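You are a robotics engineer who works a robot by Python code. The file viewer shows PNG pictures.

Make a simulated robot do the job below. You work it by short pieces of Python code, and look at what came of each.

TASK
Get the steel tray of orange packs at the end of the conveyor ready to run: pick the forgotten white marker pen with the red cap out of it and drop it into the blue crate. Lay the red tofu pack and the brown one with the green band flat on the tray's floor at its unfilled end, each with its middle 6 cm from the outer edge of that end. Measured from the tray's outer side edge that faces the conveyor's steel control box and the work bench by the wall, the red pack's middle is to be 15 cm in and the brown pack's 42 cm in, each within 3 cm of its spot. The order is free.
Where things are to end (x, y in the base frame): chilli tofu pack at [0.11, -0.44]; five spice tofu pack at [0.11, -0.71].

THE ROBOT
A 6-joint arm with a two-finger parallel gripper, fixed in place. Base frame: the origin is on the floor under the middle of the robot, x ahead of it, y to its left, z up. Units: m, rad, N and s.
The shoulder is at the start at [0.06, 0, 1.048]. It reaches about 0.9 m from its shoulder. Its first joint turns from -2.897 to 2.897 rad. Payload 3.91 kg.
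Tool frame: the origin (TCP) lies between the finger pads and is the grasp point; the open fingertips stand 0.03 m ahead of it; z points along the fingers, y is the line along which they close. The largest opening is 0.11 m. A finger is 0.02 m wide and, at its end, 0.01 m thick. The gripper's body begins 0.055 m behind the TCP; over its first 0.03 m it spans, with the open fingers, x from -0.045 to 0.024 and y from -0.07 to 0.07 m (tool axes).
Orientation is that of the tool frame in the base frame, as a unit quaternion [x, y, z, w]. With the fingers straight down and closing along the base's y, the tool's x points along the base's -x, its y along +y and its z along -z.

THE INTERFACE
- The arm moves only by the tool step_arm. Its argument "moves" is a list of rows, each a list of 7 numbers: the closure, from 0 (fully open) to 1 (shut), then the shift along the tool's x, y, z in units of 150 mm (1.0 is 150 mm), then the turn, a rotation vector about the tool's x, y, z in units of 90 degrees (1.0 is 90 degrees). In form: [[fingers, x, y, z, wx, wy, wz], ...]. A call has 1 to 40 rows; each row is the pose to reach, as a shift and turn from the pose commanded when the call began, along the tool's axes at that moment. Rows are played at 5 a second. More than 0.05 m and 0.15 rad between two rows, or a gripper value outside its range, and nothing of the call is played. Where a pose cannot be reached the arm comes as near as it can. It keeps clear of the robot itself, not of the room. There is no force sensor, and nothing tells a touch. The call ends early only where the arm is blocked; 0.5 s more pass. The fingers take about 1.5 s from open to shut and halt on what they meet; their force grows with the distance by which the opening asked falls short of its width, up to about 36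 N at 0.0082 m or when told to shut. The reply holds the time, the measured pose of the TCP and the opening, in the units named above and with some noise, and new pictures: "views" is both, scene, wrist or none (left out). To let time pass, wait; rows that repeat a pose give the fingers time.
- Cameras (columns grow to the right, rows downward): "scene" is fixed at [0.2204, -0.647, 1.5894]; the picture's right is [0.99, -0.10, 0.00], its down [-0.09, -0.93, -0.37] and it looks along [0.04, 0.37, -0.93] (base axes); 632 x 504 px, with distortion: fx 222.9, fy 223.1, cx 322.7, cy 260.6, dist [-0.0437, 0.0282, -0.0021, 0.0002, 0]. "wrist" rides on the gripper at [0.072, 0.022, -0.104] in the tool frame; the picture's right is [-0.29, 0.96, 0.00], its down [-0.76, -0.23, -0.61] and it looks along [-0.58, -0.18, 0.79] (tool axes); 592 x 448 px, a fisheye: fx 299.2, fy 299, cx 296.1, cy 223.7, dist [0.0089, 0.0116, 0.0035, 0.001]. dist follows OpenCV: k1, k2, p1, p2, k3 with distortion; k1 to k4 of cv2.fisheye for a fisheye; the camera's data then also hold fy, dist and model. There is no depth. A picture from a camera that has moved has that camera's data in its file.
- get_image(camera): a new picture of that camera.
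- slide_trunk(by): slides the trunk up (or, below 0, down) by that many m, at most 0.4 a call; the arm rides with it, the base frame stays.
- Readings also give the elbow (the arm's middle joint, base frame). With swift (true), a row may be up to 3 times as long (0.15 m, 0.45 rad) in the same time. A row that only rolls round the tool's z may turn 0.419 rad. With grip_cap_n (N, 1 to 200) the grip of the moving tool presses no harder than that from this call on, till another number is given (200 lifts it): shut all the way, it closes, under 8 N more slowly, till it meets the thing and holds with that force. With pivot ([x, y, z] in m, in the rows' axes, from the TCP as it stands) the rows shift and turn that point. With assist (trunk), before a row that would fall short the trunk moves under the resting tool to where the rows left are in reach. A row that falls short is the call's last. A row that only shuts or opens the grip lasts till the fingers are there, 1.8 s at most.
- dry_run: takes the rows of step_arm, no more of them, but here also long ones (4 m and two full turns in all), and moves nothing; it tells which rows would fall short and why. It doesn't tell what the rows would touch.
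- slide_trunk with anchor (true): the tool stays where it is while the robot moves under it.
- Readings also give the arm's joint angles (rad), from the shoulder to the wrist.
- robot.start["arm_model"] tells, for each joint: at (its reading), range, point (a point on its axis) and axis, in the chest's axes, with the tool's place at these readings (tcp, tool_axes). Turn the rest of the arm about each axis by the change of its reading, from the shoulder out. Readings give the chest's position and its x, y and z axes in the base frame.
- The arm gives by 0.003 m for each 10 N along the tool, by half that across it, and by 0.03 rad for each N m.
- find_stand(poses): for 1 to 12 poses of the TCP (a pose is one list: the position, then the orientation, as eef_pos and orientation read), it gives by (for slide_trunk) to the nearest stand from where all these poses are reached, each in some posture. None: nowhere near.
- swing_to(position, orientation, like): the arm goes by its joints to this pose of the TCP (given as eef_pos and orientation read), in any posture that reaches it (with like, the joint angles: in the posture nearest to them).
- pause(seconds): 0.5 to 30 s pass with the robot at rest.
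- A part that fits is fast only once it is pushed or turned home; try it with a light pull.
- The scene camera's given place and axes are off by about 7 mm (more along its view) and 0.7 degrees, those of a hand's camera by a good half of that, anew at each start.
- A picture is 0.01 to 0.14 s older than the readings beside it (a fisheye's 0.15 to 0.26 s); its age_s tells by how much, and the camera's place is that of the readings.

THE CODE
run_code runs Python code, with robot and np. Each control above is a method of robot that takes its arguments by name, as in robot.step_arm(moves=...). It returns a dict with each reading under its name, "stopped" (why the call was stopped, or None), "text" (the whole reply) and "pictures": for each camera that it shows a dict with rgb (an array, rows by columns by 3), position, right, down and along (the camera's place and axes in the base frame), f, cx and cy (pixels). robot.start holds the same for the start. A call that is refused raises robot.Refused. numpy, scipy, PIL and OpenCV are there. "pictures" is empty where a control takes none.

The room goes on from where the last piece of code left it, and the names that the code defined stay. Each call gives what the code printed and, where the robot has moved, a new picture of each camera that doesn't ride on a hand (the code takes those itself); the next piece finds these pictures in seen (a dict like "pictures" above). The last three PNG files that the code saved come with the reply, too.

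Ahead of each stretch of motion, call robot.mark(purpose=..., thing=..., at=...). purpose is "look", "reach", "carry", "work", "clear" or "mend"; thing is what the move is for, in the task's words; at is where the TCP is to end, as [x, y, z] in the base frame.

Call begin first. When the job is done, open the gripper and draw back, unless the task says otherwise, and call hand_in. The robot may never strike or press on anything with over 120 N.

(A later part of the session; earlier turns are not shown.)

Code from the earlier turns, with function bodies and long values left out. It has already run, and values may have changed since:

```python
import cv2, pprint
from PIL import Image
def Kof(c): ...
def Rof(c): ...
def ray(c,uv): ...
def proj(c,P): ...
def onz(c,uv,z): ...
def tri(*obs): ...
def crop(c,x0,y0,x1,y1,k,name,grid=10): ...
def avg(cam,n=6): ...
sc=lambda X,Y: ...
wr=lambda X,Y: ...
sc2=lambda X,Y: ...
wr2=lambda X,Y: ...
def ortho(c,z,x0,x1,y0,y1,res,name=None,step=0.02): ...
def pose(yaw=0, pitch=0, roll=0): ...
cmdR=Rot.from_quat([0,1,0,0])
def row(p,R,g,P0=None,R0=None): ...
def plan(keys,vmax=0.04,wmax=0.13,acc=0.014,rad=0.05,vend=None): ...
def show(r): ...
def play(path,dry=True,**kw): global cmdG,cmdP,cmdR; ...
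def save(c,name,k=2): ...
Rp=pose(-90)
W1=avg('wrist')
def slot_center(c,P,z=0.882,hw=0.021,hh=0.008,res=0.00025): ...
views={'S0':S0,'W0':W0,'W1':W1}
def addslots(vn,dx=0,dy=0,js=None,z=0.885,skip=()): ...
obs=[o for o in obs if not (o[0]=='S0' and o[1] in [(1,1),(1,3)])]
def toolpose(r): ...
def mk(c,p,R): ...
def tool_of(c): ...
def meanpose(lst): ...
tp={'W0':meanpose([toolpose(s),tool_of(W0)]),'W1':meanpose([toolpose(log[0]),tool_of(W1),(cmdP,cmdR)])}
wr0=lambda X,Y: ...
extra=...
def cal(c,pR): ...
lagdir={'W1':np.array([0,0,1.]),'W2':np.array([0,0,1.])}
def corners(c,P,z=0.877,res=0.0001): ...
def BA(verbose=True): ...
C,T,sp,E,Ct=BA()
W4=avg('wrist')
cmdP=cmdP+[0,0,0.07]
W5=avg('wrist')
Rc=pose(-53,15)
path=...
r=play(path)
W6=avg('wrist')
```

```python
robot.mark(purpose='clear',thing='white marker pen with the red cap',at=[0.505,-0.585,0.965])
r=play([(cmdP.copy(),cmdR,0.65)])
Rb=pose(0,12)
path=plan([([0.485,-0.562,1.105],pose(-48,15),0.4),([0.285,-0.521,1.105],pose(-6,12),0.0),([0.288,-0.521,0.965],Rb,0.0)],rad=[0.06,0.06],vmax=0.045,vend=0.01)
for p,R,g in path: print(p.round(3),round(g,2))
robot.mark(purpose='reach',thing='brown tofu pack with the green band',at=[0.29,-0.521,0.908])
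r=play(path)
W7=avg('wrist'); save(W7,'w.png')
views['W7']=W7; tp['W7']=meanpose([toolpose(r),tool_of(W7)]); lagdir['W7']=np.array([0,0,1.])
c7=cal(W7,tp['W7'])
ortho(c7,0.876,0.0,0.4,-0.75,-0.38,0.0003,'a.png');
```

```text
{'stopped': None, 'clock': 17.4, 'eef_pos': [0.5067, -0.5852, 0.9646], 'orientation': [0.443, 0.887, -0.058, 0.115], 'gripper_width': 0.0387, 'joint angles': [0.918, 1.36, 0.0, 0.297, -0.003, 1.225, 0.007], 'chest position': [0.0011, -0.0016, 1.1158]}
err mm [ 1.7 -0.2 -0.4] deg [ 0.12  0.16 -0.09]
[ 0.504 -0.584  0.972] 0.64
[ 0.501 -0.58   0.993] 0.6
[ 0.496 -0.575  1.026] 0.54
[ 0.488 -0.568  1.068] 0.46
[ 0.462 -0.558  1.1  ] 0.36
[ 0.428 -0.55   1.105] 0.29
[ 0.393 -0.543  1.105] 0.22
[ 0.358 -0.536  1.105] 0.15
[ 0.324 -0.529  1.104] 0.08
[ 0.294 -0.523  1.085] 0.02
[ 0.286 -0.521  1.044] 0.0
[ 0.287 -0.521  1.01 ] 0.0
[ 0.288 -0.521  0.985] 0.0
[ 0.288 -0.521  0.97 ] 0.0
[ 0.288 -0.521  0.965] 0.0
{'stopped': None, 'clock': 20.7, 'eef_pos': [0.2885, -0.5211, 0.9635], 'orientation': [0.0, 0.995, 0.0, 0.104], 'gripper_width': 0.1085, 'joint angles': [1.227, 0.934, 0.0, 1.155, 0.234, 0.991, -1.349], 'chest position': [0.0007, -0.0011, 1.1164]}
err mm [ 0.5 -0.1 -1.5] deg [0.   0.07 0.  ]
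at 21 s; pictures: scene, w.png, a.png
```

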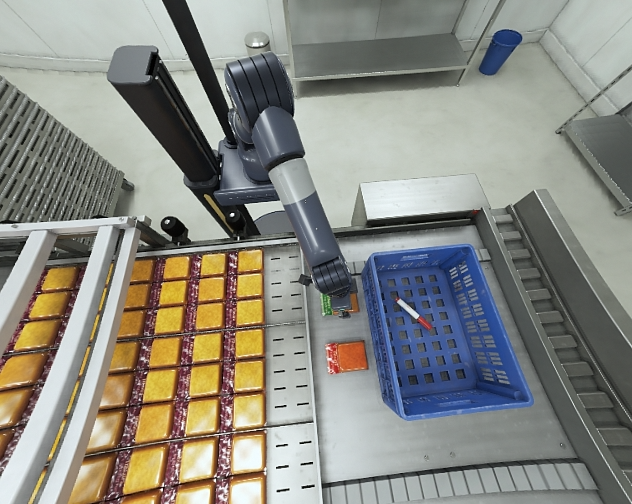

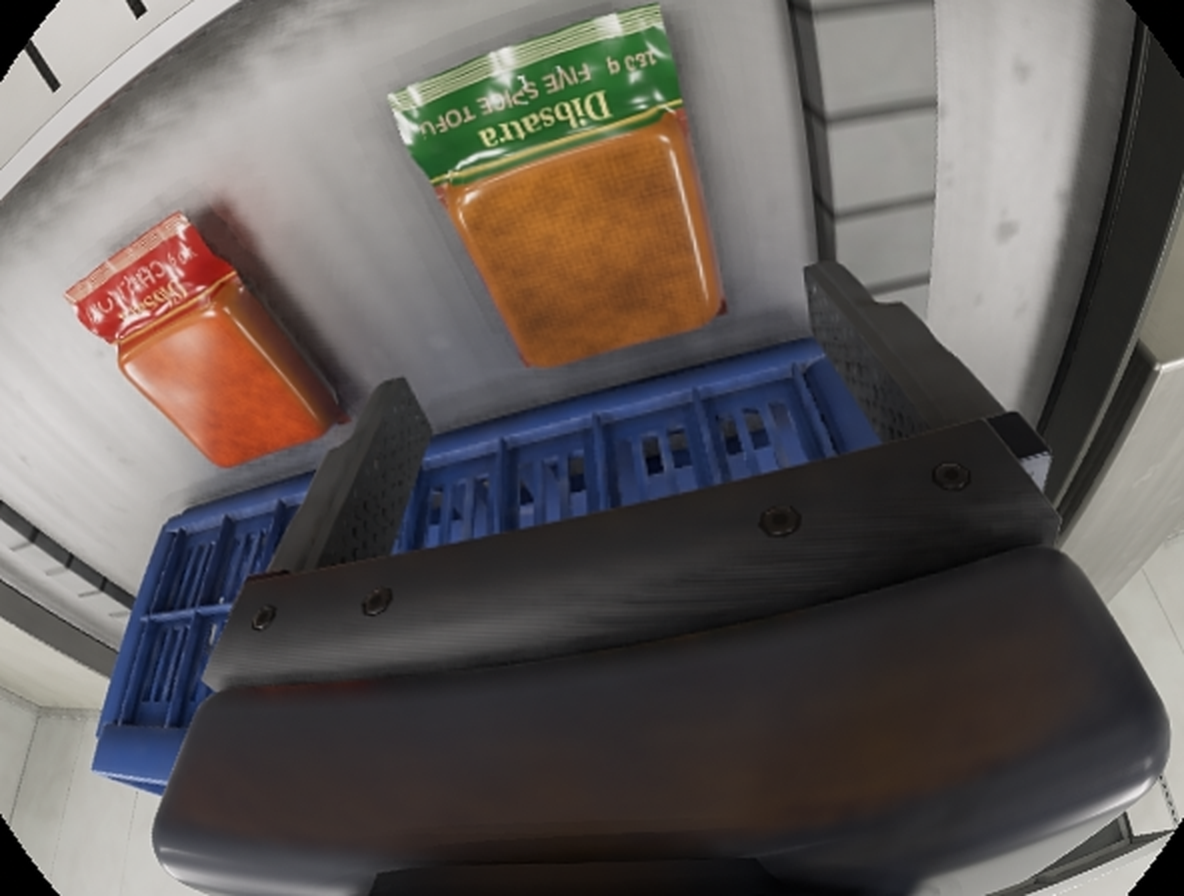

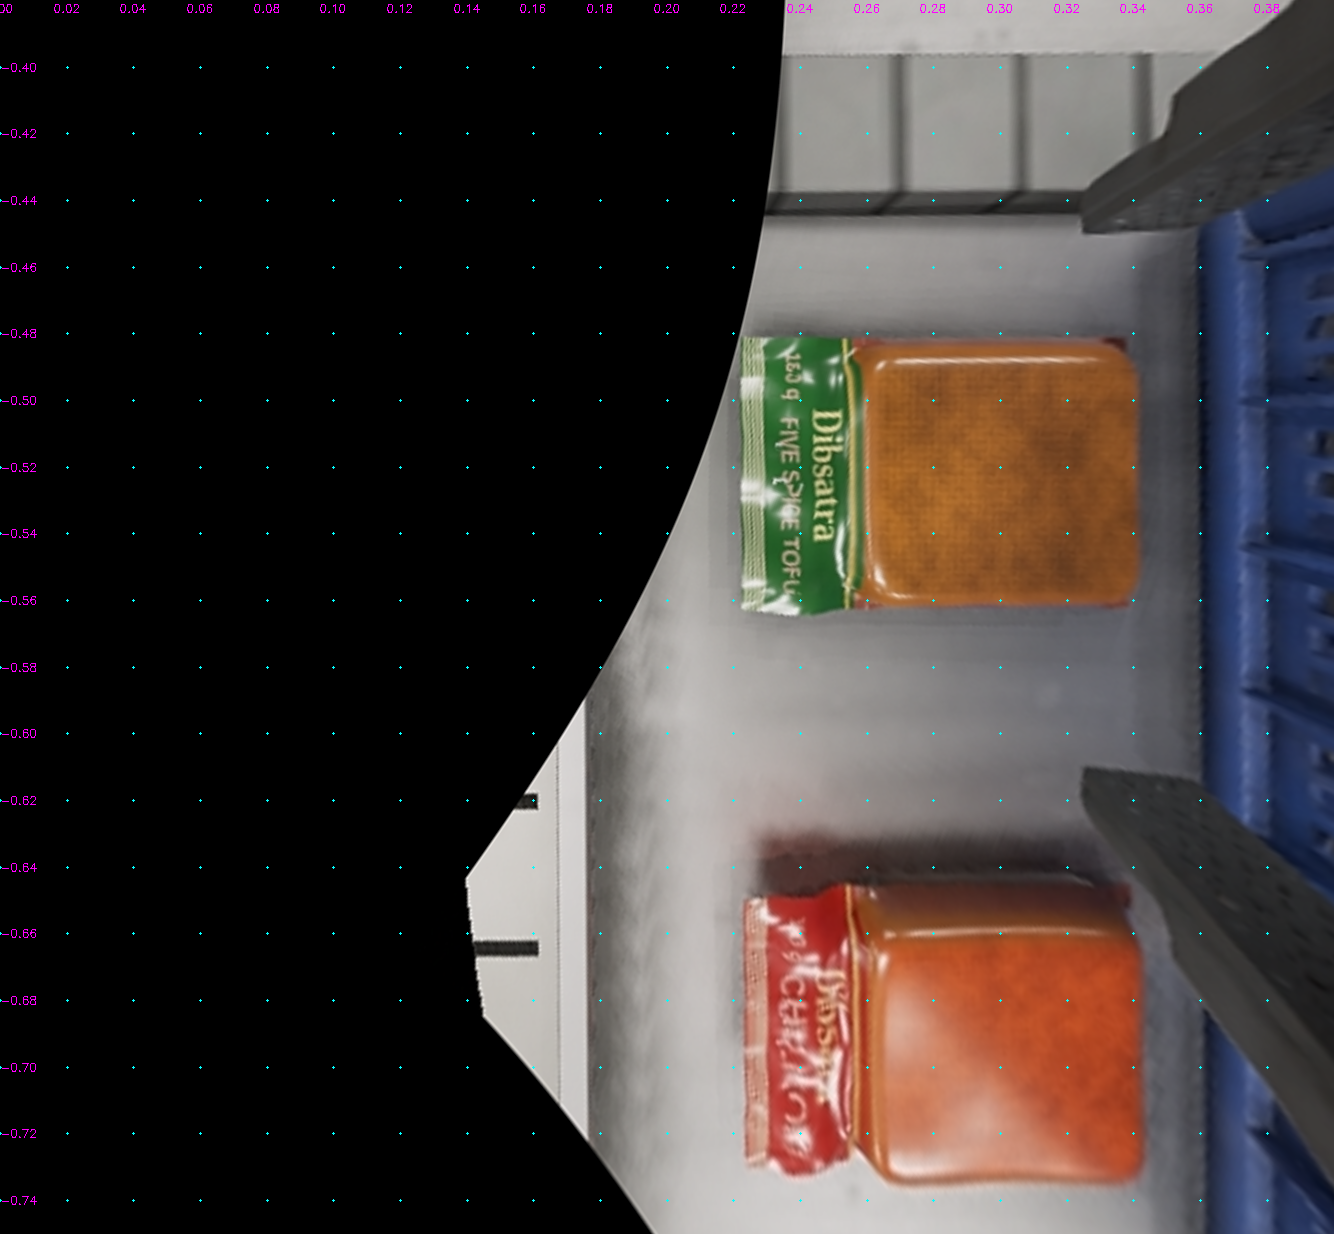

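```python
crop(W1,420,70,565,205,9,'a.png'); crop(W7,180,0,380,200,6,'b.png'); crop(W7,0,0,190,250,5,'c.png')
```

```text
at 21 s; pictures: a.png, b.png, c.png
```

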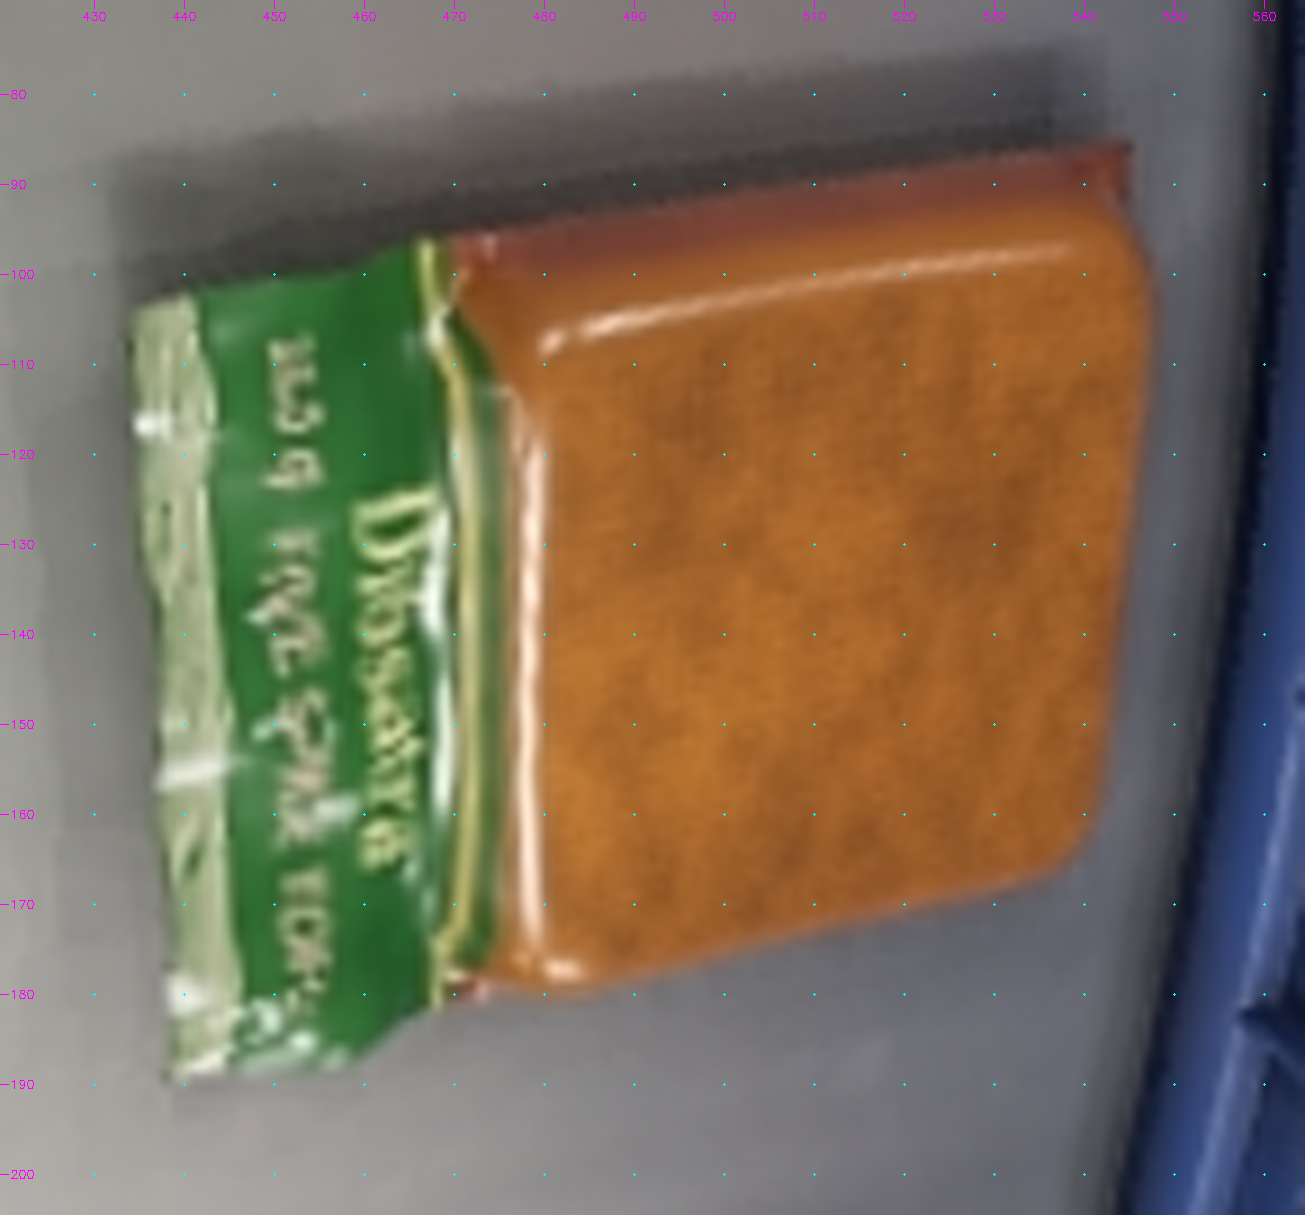

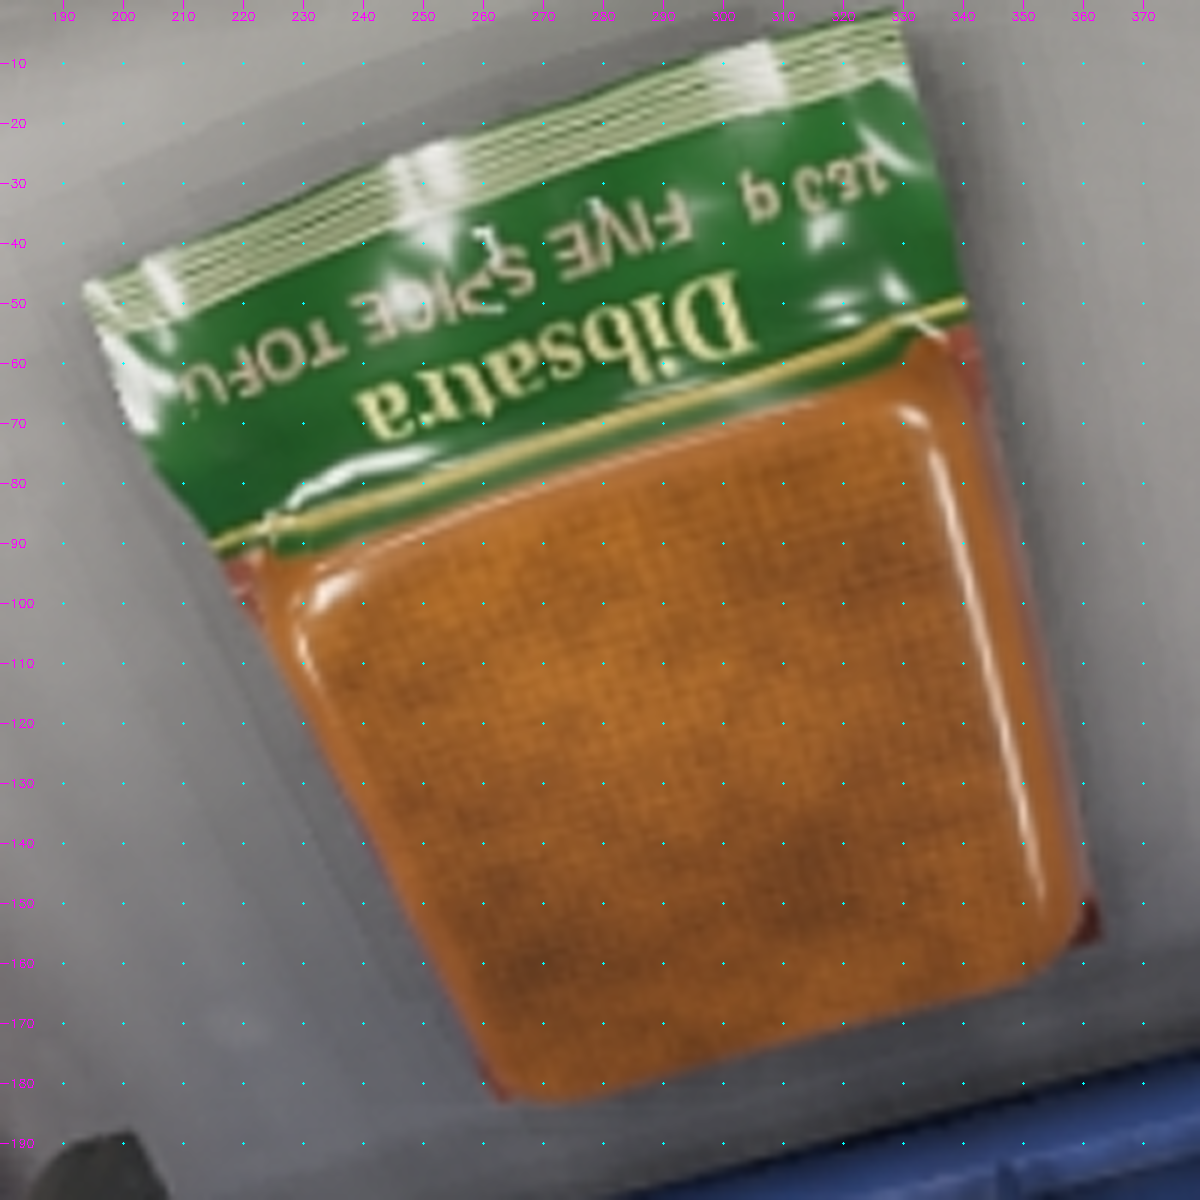

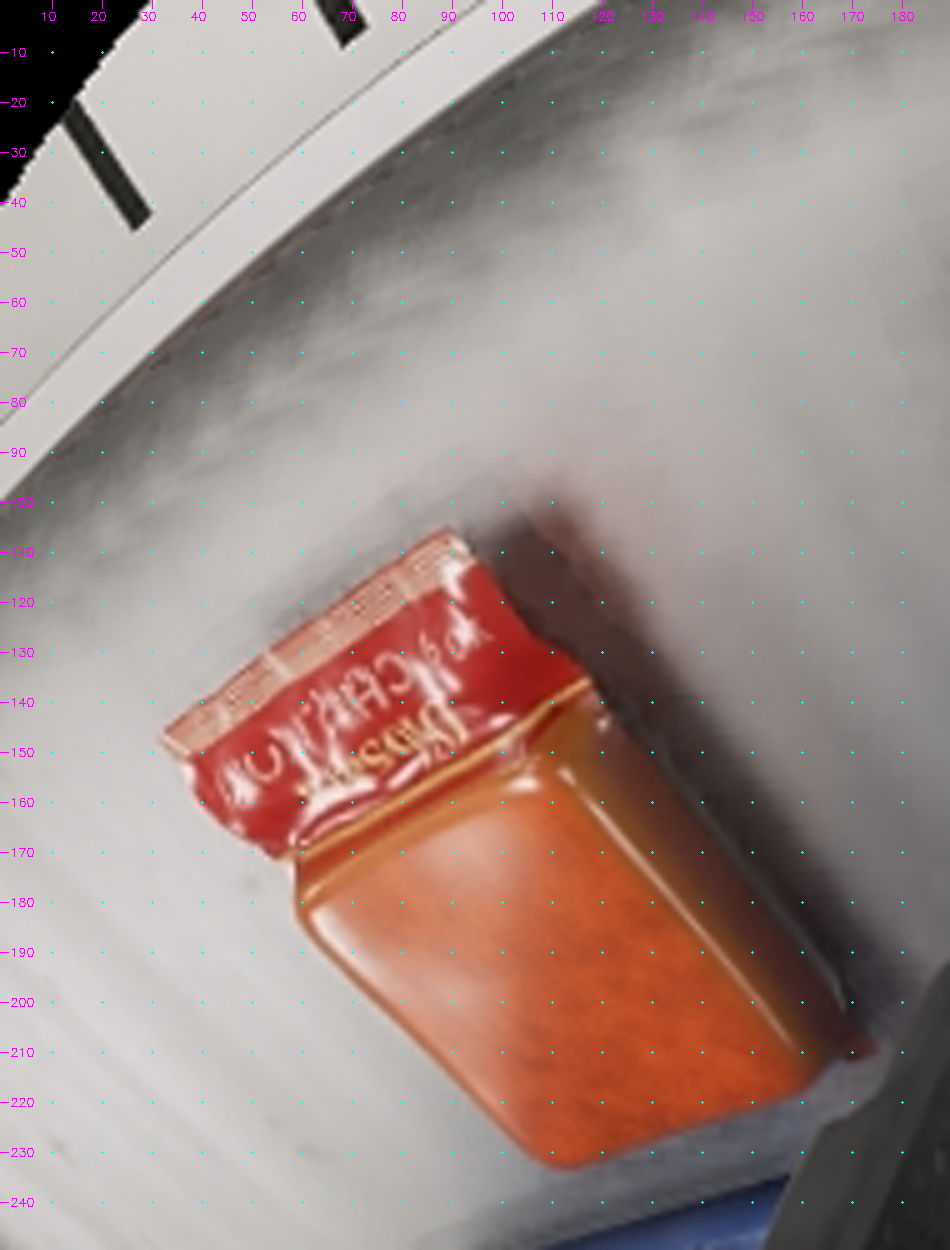

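```python
a1=lambda X,Y:(420+X/9-.5,70+Y/9-.5); b7=lambda X,Y:(180+X/6-.5,Y/6-.5); c7_=lambda X,Y:(X/5-.5,Y/5-.5)
extra['br_c1']=[('S0',sc(846,496)),('W0',wr0(820,1055)),('W1',a1(1133,141)),('W7',b7(1104,938))]
extra['gr_c1']=[('S0',sc(562,517)),('W0',wr0(642,708)),('W1',a1(130,309)),('W7',b7(896,6)),('W2',(494,132))]
extra['gr_c2']=[('S0',sc(580,730)),('W0',wr0(435,818)),('W1',a1(168,1082)),('W7',b7(80,288))]
extra['y1']=[('W1',a1(427,238)),('W7',b7(967,302)),('W2',(532.5,121))]
extra['y2']=[('W1',a1(438,1008)),('W7',b7(212,548))]
extra['dark']=[('W1',a1(975,525)),('W7',b7(915,560))]
extra['dark2']=[('W1',a1(1030,815)),('W7',b7(535,965))]
del extra['dark'],extra['dark2']
extra['rd_c1']=[('S0',sc(913,924)),('W0',wr0(425,1222)),('W7',c7_(882,1050)),('W2',(565.5,272))]
extra['rd_c3']=[('S0',sc(600,955)),('W0',wr0(250,928)),('W7',c7_(450,527))]
extra['rd_c4']=[('S0',sc(630,1197)),('W0',wr0(106,1015)),('W7',c7_(160,738))]
for vn,ks in [('W4',[(1,0),(1,1)]),('W5',[(1,0),(1,1)])]:
    cc=cal(views[vn],tp[vn])
    for k in ks:
        uv,inf=slot_center(cc,sp(k),0.877); print(vn,k,uv,inf)
        if uv is not None and 0.03<inf[1]<0.035: obs.append((vn,k,uv))
C,T,sp,E,Ct=BA()
for k in extra: print(k,[(v,(proj(C[v],E[k])-uv).round(1)) for v,uv in extra[k]])
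# heights of the deck and of the pack's top from image agreement
def ncc(ca,cb,z,box,res=0.0005,hp=6):
    A=ortho(ca,z,*box,res,None,0).astype(np.float32).mean(2); B=ortho(cb,z,*box,res,None,0).astype(np.float32).mean(2)
    A=cv2.GaussianBlur(A,(0,0),1.5)-cv2.GaussianBlur(A,(0,0),hp);B=cv2.GaussianBlur(B,(0,0),1.5)-cv2.GaussianBlur(B,(0,0),hp)
    return np.corrcoef(A.ravel(),B.ravel())[0,1]
zs=np.arange(0.86,0.905,0.001)
for va,vb in [('W1','W7'),('W2','W7')]:
    sc_=[ncc(C[va],C[vb],z,(0.272,0.325 if va=='W1' else 0.295,-0.55,-0.497),hp=10) for z in zs]; print(va,vb,'top',zs[np.argmax(sc_)],max(sc_))
ortho(C['W2'],0.866,0.18,0.38,-0.5,-0.38,0.0002,'a.png');ortho(C['W7'],0.866,0.18,0.38,-0.5,-0.38,0.0002,'b.png');ortho(C['W5'],0.866,0.18,0.38,-0.5,-0.38,0.0002,'c.png');
```

```text
W4 (1, 0) [367.75706067  88.33568172] (array([ 0.14248066, -0.35249074,  0.877     ]), np.float64(0.03250000000000003), np.float64(0.004500000000000004))
W4 (1, 1) [383.57044683 168.02768409] (array([ 0.14300938, -0.39754084,  0.877     ]), np.float64(0.03275000000000003), np.float64(0.0047499999999999765))
W5 (1, 0) [345.32804619  68.07849417] (array([ 0.1421532 , -0.35182537,  0.877     ]), np.float64(0.03275000000000003), np.float64(0.0047499999999999765))
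W5 (1, 1) [359.31081401 125.99090855] (array([ 0.14235063, -0.39649295,  0.877     ]), np.float64(0.03300000000000003), np.float64(0.0050000000000000044))
cost 27.043105180995223 255
mount [ 0.1 -3.2 -4.5  2.7 -1.9  3.4] [0.8 0.5 1.5 2.8 2.5 2.4]
scene [-1.8 -8.7  5.3 -5.7  6.2 -1. ]
grid [ 0.1108 -0.3522  0.877   0.0629  0.0448  0.0016] [0.5 0.6 1.9 0.3 0.2 2.9]
finger [0.0098 0.0009 0.0305 0.0002]
W0 [-0.2 -0.2 -0.   0.3  0.3  2.8  1.2]
W1 [ 0.6 -0.6 -0.2 -0.2 -0.1  1.2  0.6]
W2 [-0.6  0.3 -0.3  0.   0.5  0.7 -0.5]
W3 [ 0.9 -0.   0.4  0.2 -0.2 -1.7  1.2]
W4 [-0.3  0.5 -0.5  0.3  0.2 -0.7  1.2]
W5 [ 0.1 -0.1  0.2 -0.1 -0.1 -0.2  0.4]
W7 [-0.2  0.3  0.3  0.5 -0.  -1.7  2.8]
br_c1 [ 0.3424 -0.48    0.8736]
gr_c1 [ 0.2226 -0.48    0.8779]
gr_c2 [ 0.2227 -0.5638  0.8752]
sl_a [ 0.0636 -0.3975  0.877 ]
sl_b [ 0.0636 -0.4416  0.877 ]
sl_d [ 0.1588 -0.4863  0.877 ]
sl_e [ 0.1262 -0.4859  0.877 ]
y1 [ 0.2555 -0.4799  0.8734]
y2 [ 0.2558 -0.5642  0.8735]
rd_c1 [ 0.3406 -0.6491  0.8752]
rd_c3 [ 0.2227 -0.6484  0.8801]
rd_c4 [ 0.2237 -0.7323  0.8762]
br_c1 [('S0', array([ 0.3, -0. ])), ('W0', array([-0.1, -0.1])), ('W1', array([-0.7,  0.1])), ('W7', array([0.2, 0.4]))]
gr_c1 [('S0', array([-0.1,  0.7])), ('W0', array([-0.7, -0. ])), ('W1', array([0.3, 0.3])), ('W7', array([0.4, 0.2])), ('W2', array([-0.4, -0.1]))]
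gr_c2 [('S0', array([0.3, 0. ])), ('W0', array([-0.2, -0. ])), ('W1', array([ 0.4, -0.4])), ('W7', array([-0.3, -0.2]))]
sl_a [('W1', array([0. , 0.7])), ('W2', array([-0. , -0.4]))]
sl_b [('W1', array([ 0.2, -0. ])), ('W2', array([-0.1,  0. ]))]
sl_d [('W1', array([0.1, 0. ])), ('W2', array([-0.1, -0. ]))]
sl_e [('W1', array([-0.1, -0.6])), ('W2', array([0.1, 0.4]))]
y1 [('W1', array([0.1, 0.4])), ('W7', array([0.5, 0.3])), ('W2', array([-0.5,  0.1]))]
y2 [('W1', array([ 0.2, -0.1])), ('W7', array([-0.1, -0.1]))]
rd_c1 [('S0', array([-0.2, -0.2])), ('W0', array([0.4, 0. ])), ('W7', array([-1.9, -0.2])), ('W2', array([ 0.9, -0.6]))]
rd_c3 [('S0', array([ 0.6, -0.1])), ('W0', array([-0.5,  0.1])), ('W7', array([ 0.1, -0.1]))]
rd_c4 [('S0', array([ 0.3, -0.2])), ('W0', array([-0.3,  0.9])), ('W7', array([-0. , -0.3]))]
W1 W7 top 0.886 0.9380843676656394
W2 W7 top 0.886 0.9422233060692017
at 21 s; pictures: a.png, b.png, c.png
```

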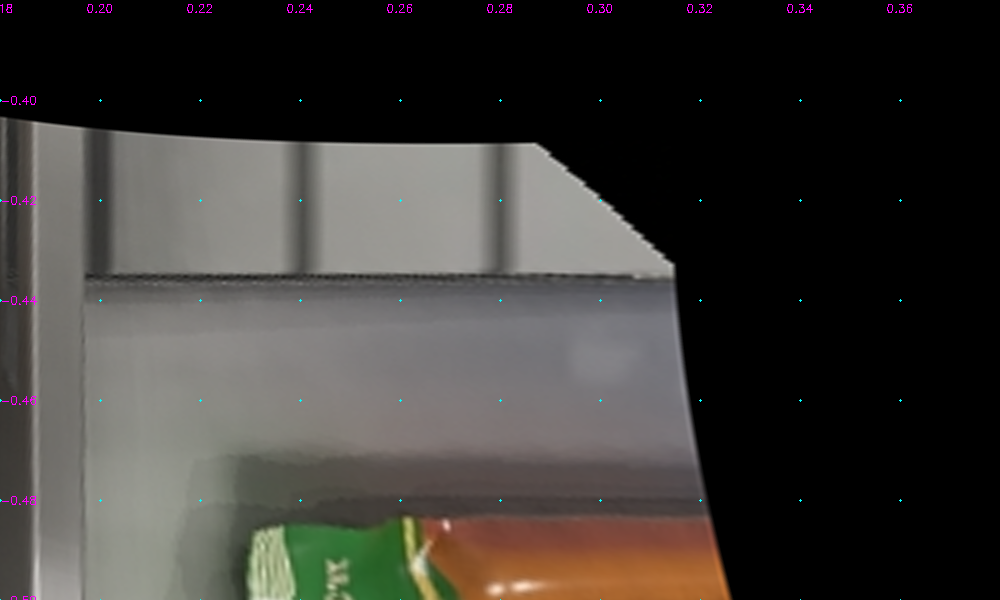

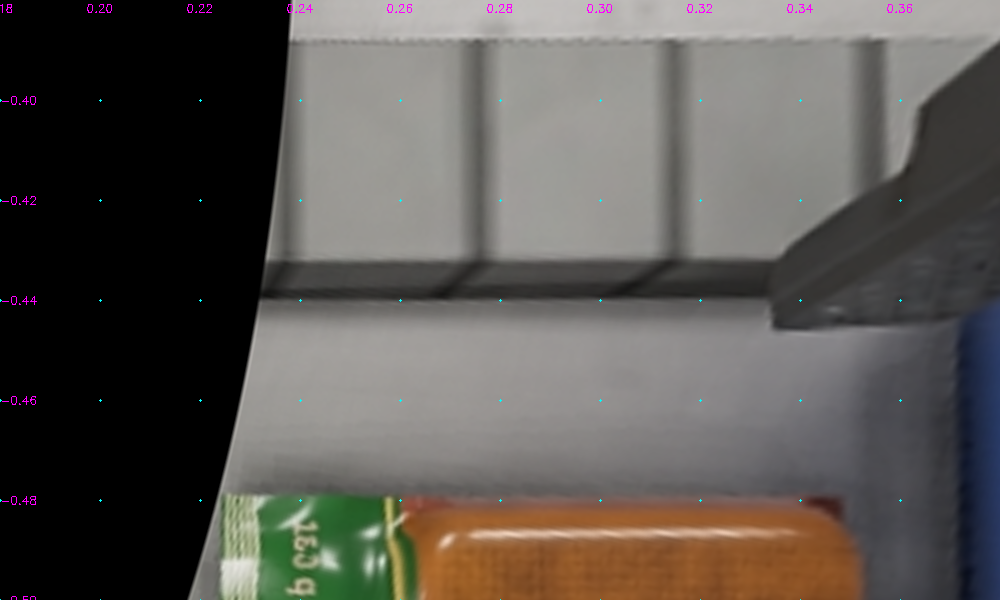

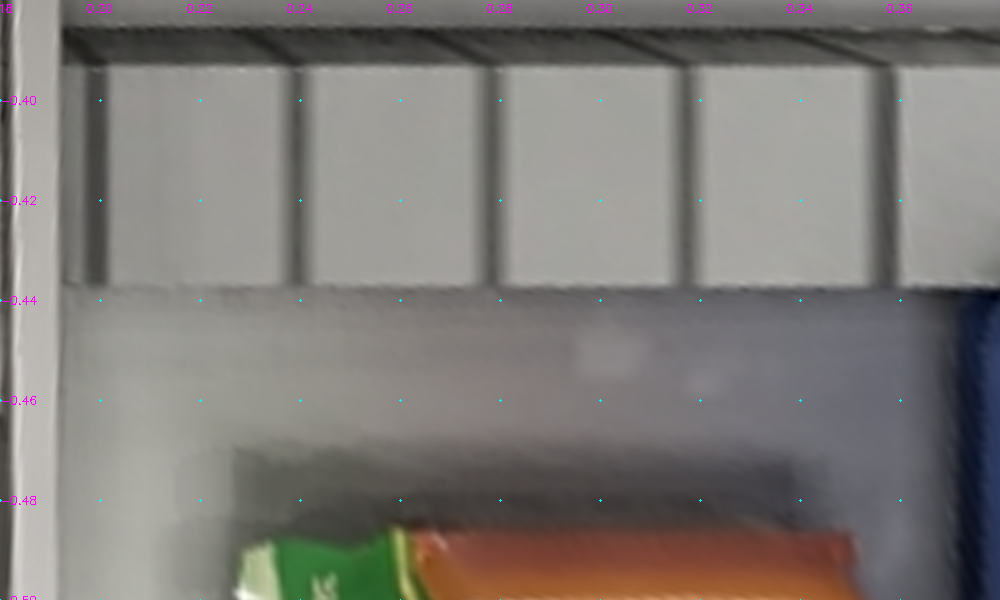

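```python
robot.mark(purpose='reach',thing='brown tofu pack with the green band',at=[0.2935,-0.522,0.8995])
r=play(plan([([0.2935,-0.522,0.8995],Rb,0.0)],vend=0.008))
W8=avg('wrist'); views['W8']=W8; tp['W8']=meanpose([toolpose(r),tool_of(W8)])
c8=cal(W8,tp['W8'])
p8=proj(c8,E['y1']); p9=proj(c8,E['y2'])
im=W8['rgb'].copy()
big=cv2.resize(im,None,fx=2,fy=2,interpolation=cv2.INTER_CUBIC)
for k in ['y1','y2','br_c1','gr_c1','gr_c2']:
    u=proj(c8,E[k]); cv2.circle(big,(int(u[0]*2+.5),int(u[1]*2+.5)),4,(255,0,255),1)
Image.fromarray(big).save('w.png')
```

```text
{'stopped': None, 'clock': 22.2, 'eef_pos': [0.2941, -0.5224, 0.9], 'orientation': [0.0, 0.995, 0.0, 0.104], 'gripper_width': 0.1085, 'joint angles': [1.22, 1.051, 0.0, 1.152, 0.253, 0.878, -1.374], 'chest position': [0.0008, -0.0012, 1.1164]}
err mm [ 0.6 -0.4  0.5] deg [-0.    0.07  0.  ]
at 22 s; pictures: scene, w.png
```

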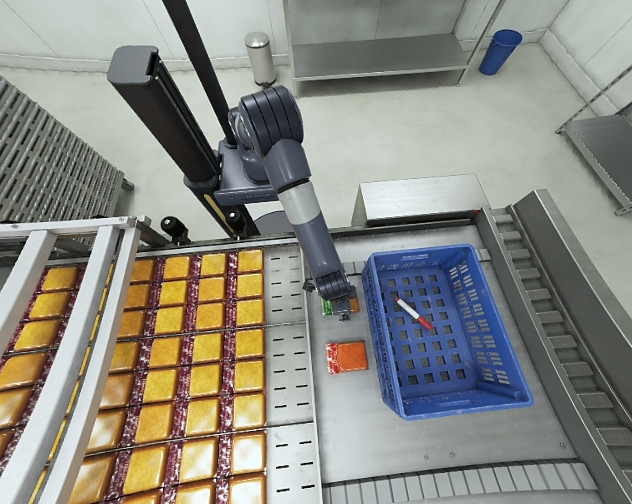

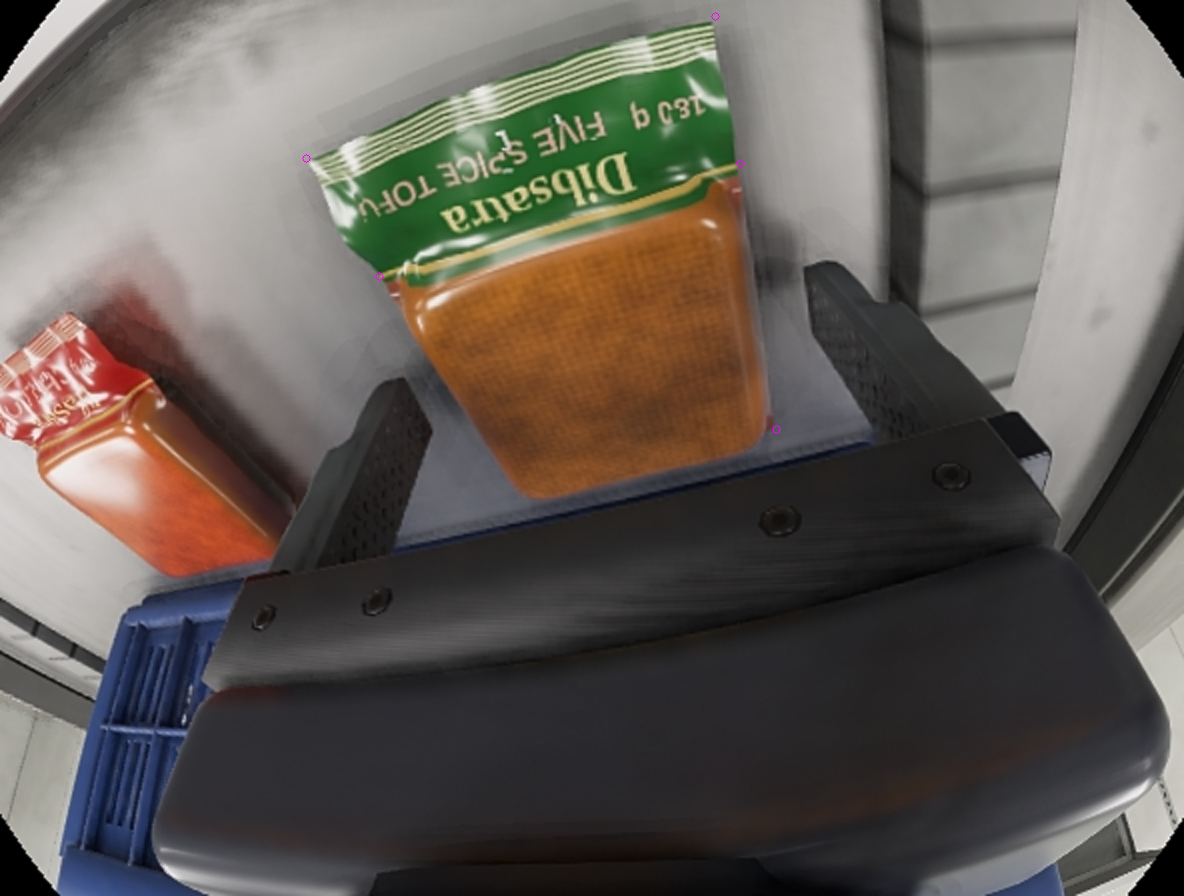

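```python
r=play([(cmdP.copy(),cmdR,1.0)],grip_cap_n=15)
W9=avg('wrist'); save(W9,'w.png'); tp9=meanpose([toolpose(r),tool_of(W9),tp['W8']])
# tray gap from the close views
ortho(C['W4'],0.889,0.02,0.2,-0.46,-0.29,0.00015,'a.png',0.01);
ortho(C['W1'],0.889,0.02,0.2,-0.55,-0.38,0.00015,'b.png',0.01);
```

```text
{'stopped': None, 'clock': 25.6, 'eef_pos': [0.2944, -0.5218, 0.8998], 'orientation': [0.0, 0.995, 0.001, 0.103], 'gripper_width': 0.068, 'joint angles': [1.218, 1.054, 0.0, 1.145, 0.25, 0.887, -1.368], 'chest position': [0.0007, -0.0011, 1.1164]}
err mm [0.9 0.2 0.3] deg [0.11 0.18 0.01]
at 26 s; pictures: scene, w.png, a.png, b.png
```

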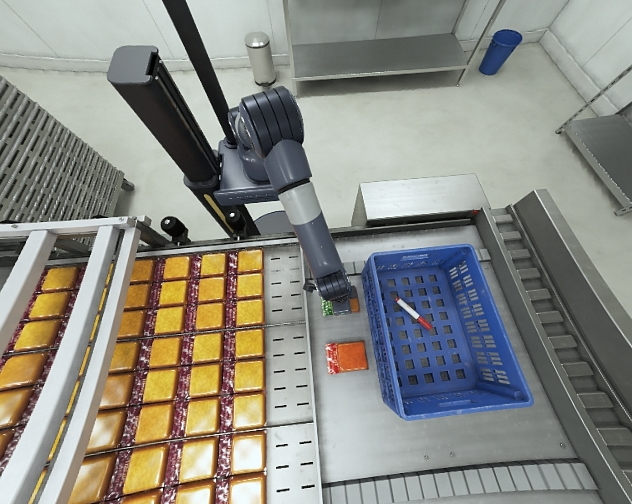

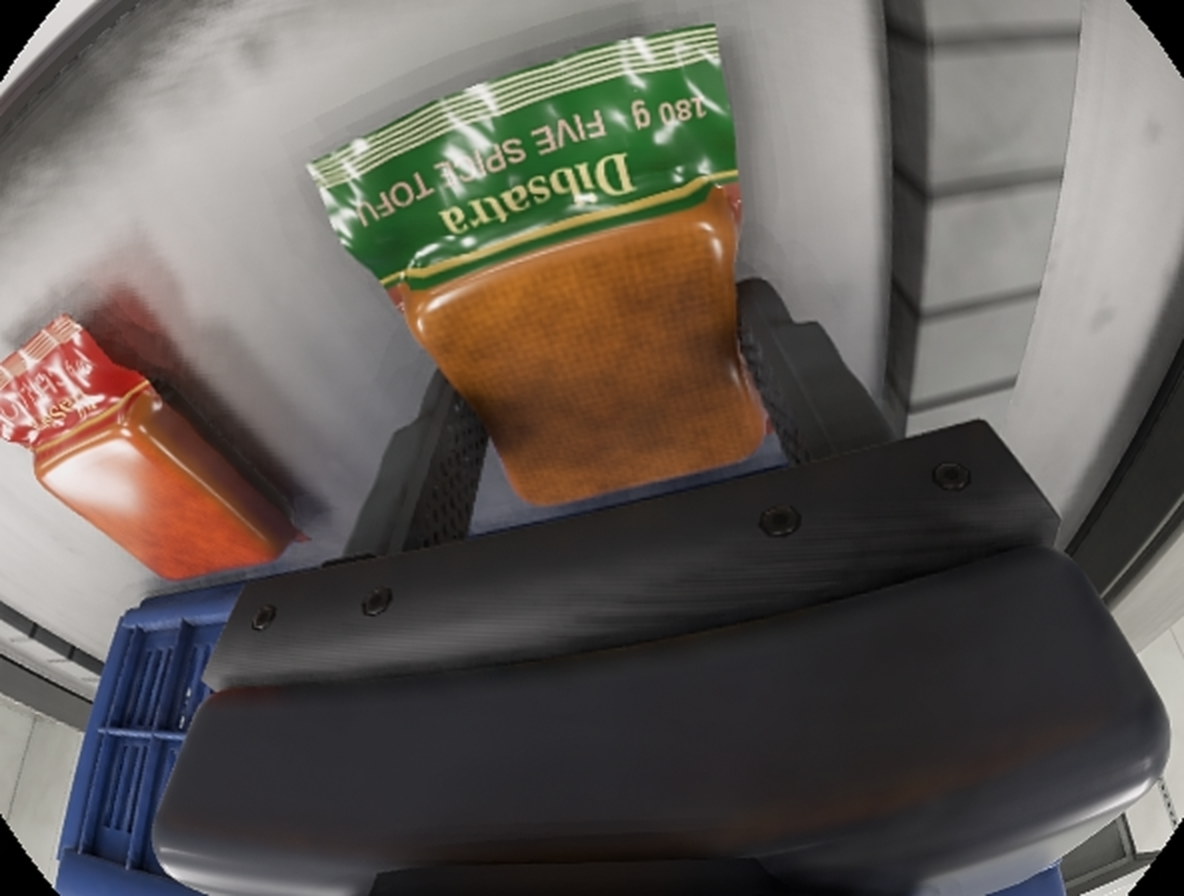

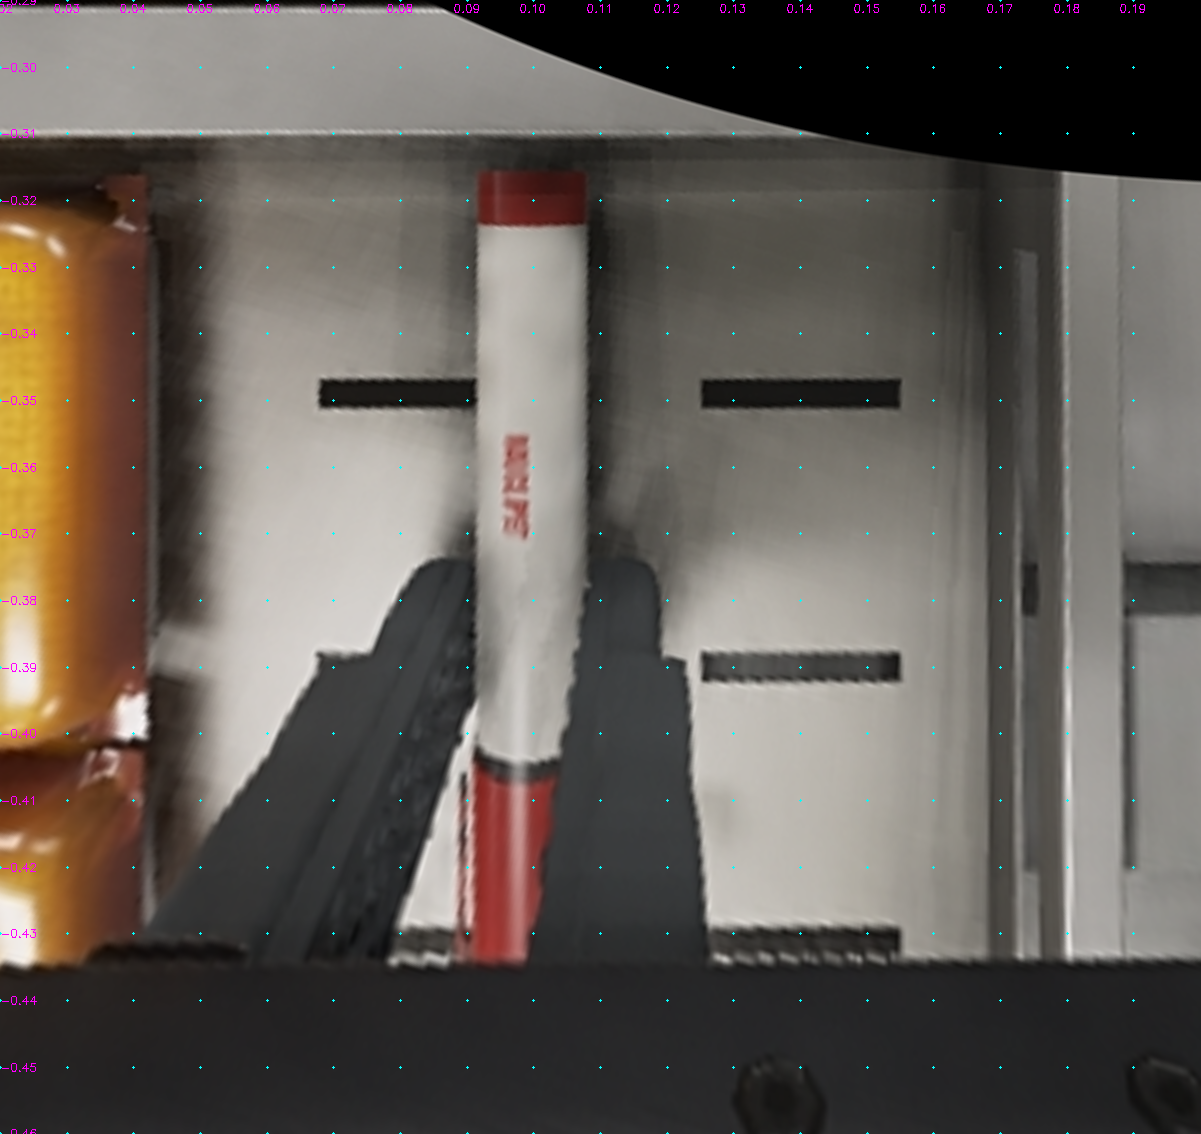

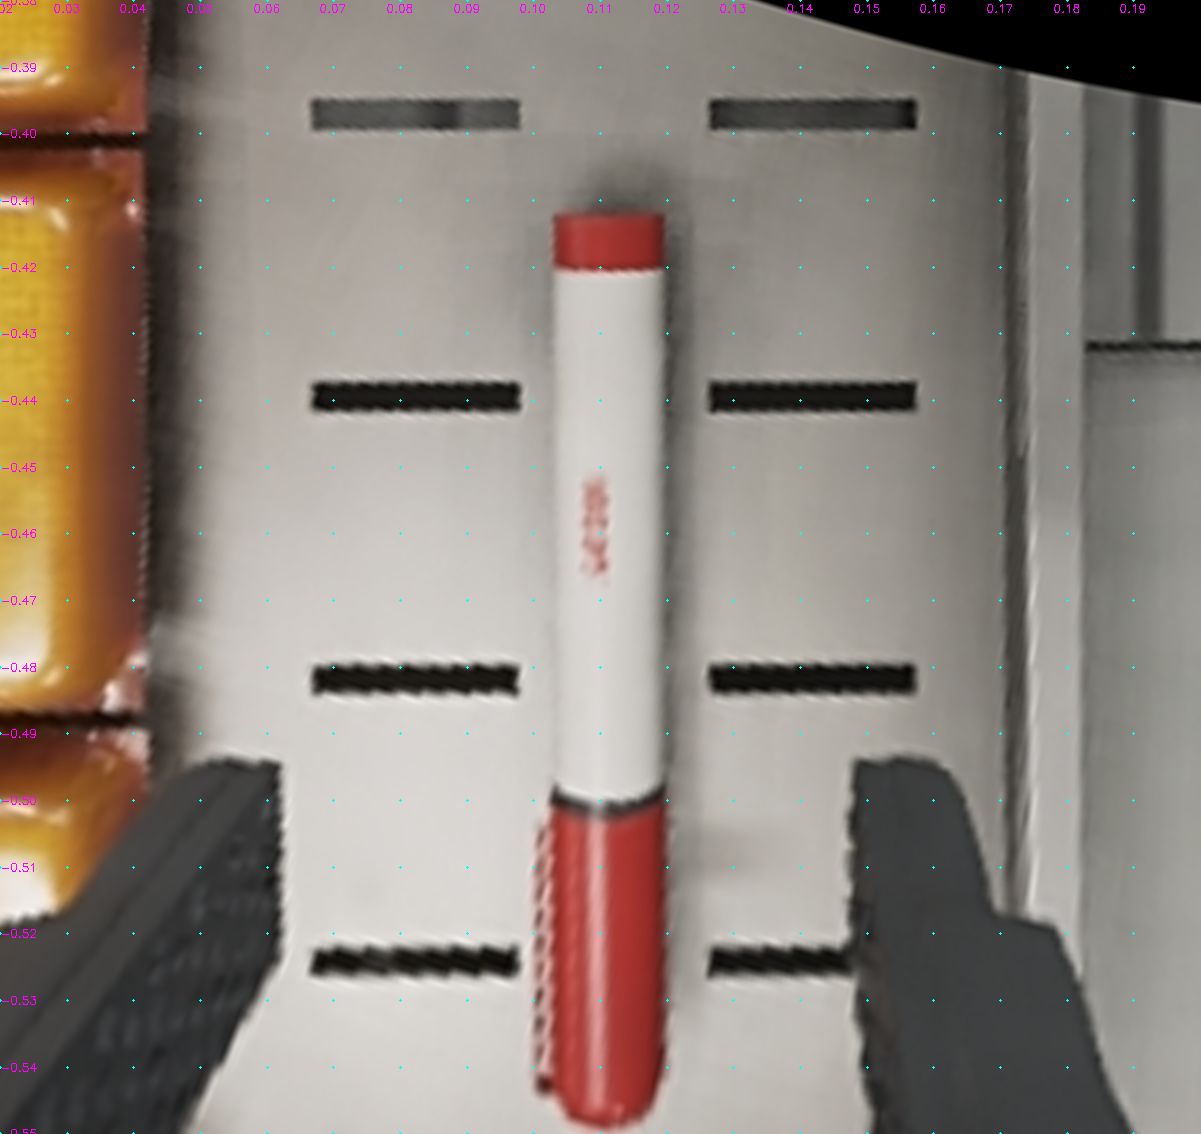

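```python
Rt=pose(0,12,4.8)
print(Rt.as_matrix().round(3))
path=plan([([0.288,-0.526,0.985],Rb,1),([0.118,-0.708,0.985],Rt,1),([0.118,-0.709,0.958],Rt,1)],rad=[0.05,0.03],vmax=0.035,acc=0.01,vend=0.008)
for p,R,g in path:
    wp=p-R.apply([0,0,0.205]); print(p.round(3),np.linalg.norm(wp-[0.06,0,1.1164]).round(4))
robot.mark(purpose='carry',thing='brown tofu pack with the green band',at=[0.118,-0.709,0.918])
r=play(path)
W10=avg('wrist'); save(W10,'w.png'); tp10=meanpose([toolpose(r),tool_of(W10)])
c10=cal(W10,tp10)
ortho(c10,0.877,0.0,0.24,-0.85,-0.56,0.00025,'a.png',0.01);
S2=avg('scene'); crop(S2,240,310,340,430,9,'b.png')
```

```text
[[-0.978  0.     0.208]
 [-0.017  0.996 -0.082]
 [-0.207 -0.084 -0.975]]
[ 0.293 -0.522  0.905] 0.556
[ 0.292 -0.523  0.919] 0.5562
[ 0.291 -0.524  0.942] 0.5575
[ 0.281 -0.533  0.971] 0.5645
[ 0.261 -0.555  0.984] 0.5786
[ 0.238 -0.579  0.985] 0.5943
[ 0.215 -0.604  0.985] 0.6112
[ 0.192 -0.628  0.985] 0.6292
[ 0.169 -0.653  0.985] 0.6484
[ 0.147 -0.677  0.985] 0.6679
[ 0.129 -0.696  0.984] 0.684
[ 0.119 -0.707  0.973] 0.6928
[ 0.118 -0.709  0.962] 0.6937
[ 0.118 -0.709  0.958] 0.6936
{'stopped': None, 'clock': 28.9, 'eef_pos': [0.1169, -0.7084, 0.9573], 'orientation': [-0.006, 0.994, -0.041, 0.103], 'gripper_width': 0.0668, 'joint angles': [1.546, 1.428, 0.0, 0.173, 0.204, 1.456, -1.574], 'chest position': [-0.0002, -0.0024, 1.116]}
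err mm [-1.1  0.6 -0.7] deg [0.06 0.18 0.19]
at 29 s; pictures: scene, w.png, a.png, b.png
```

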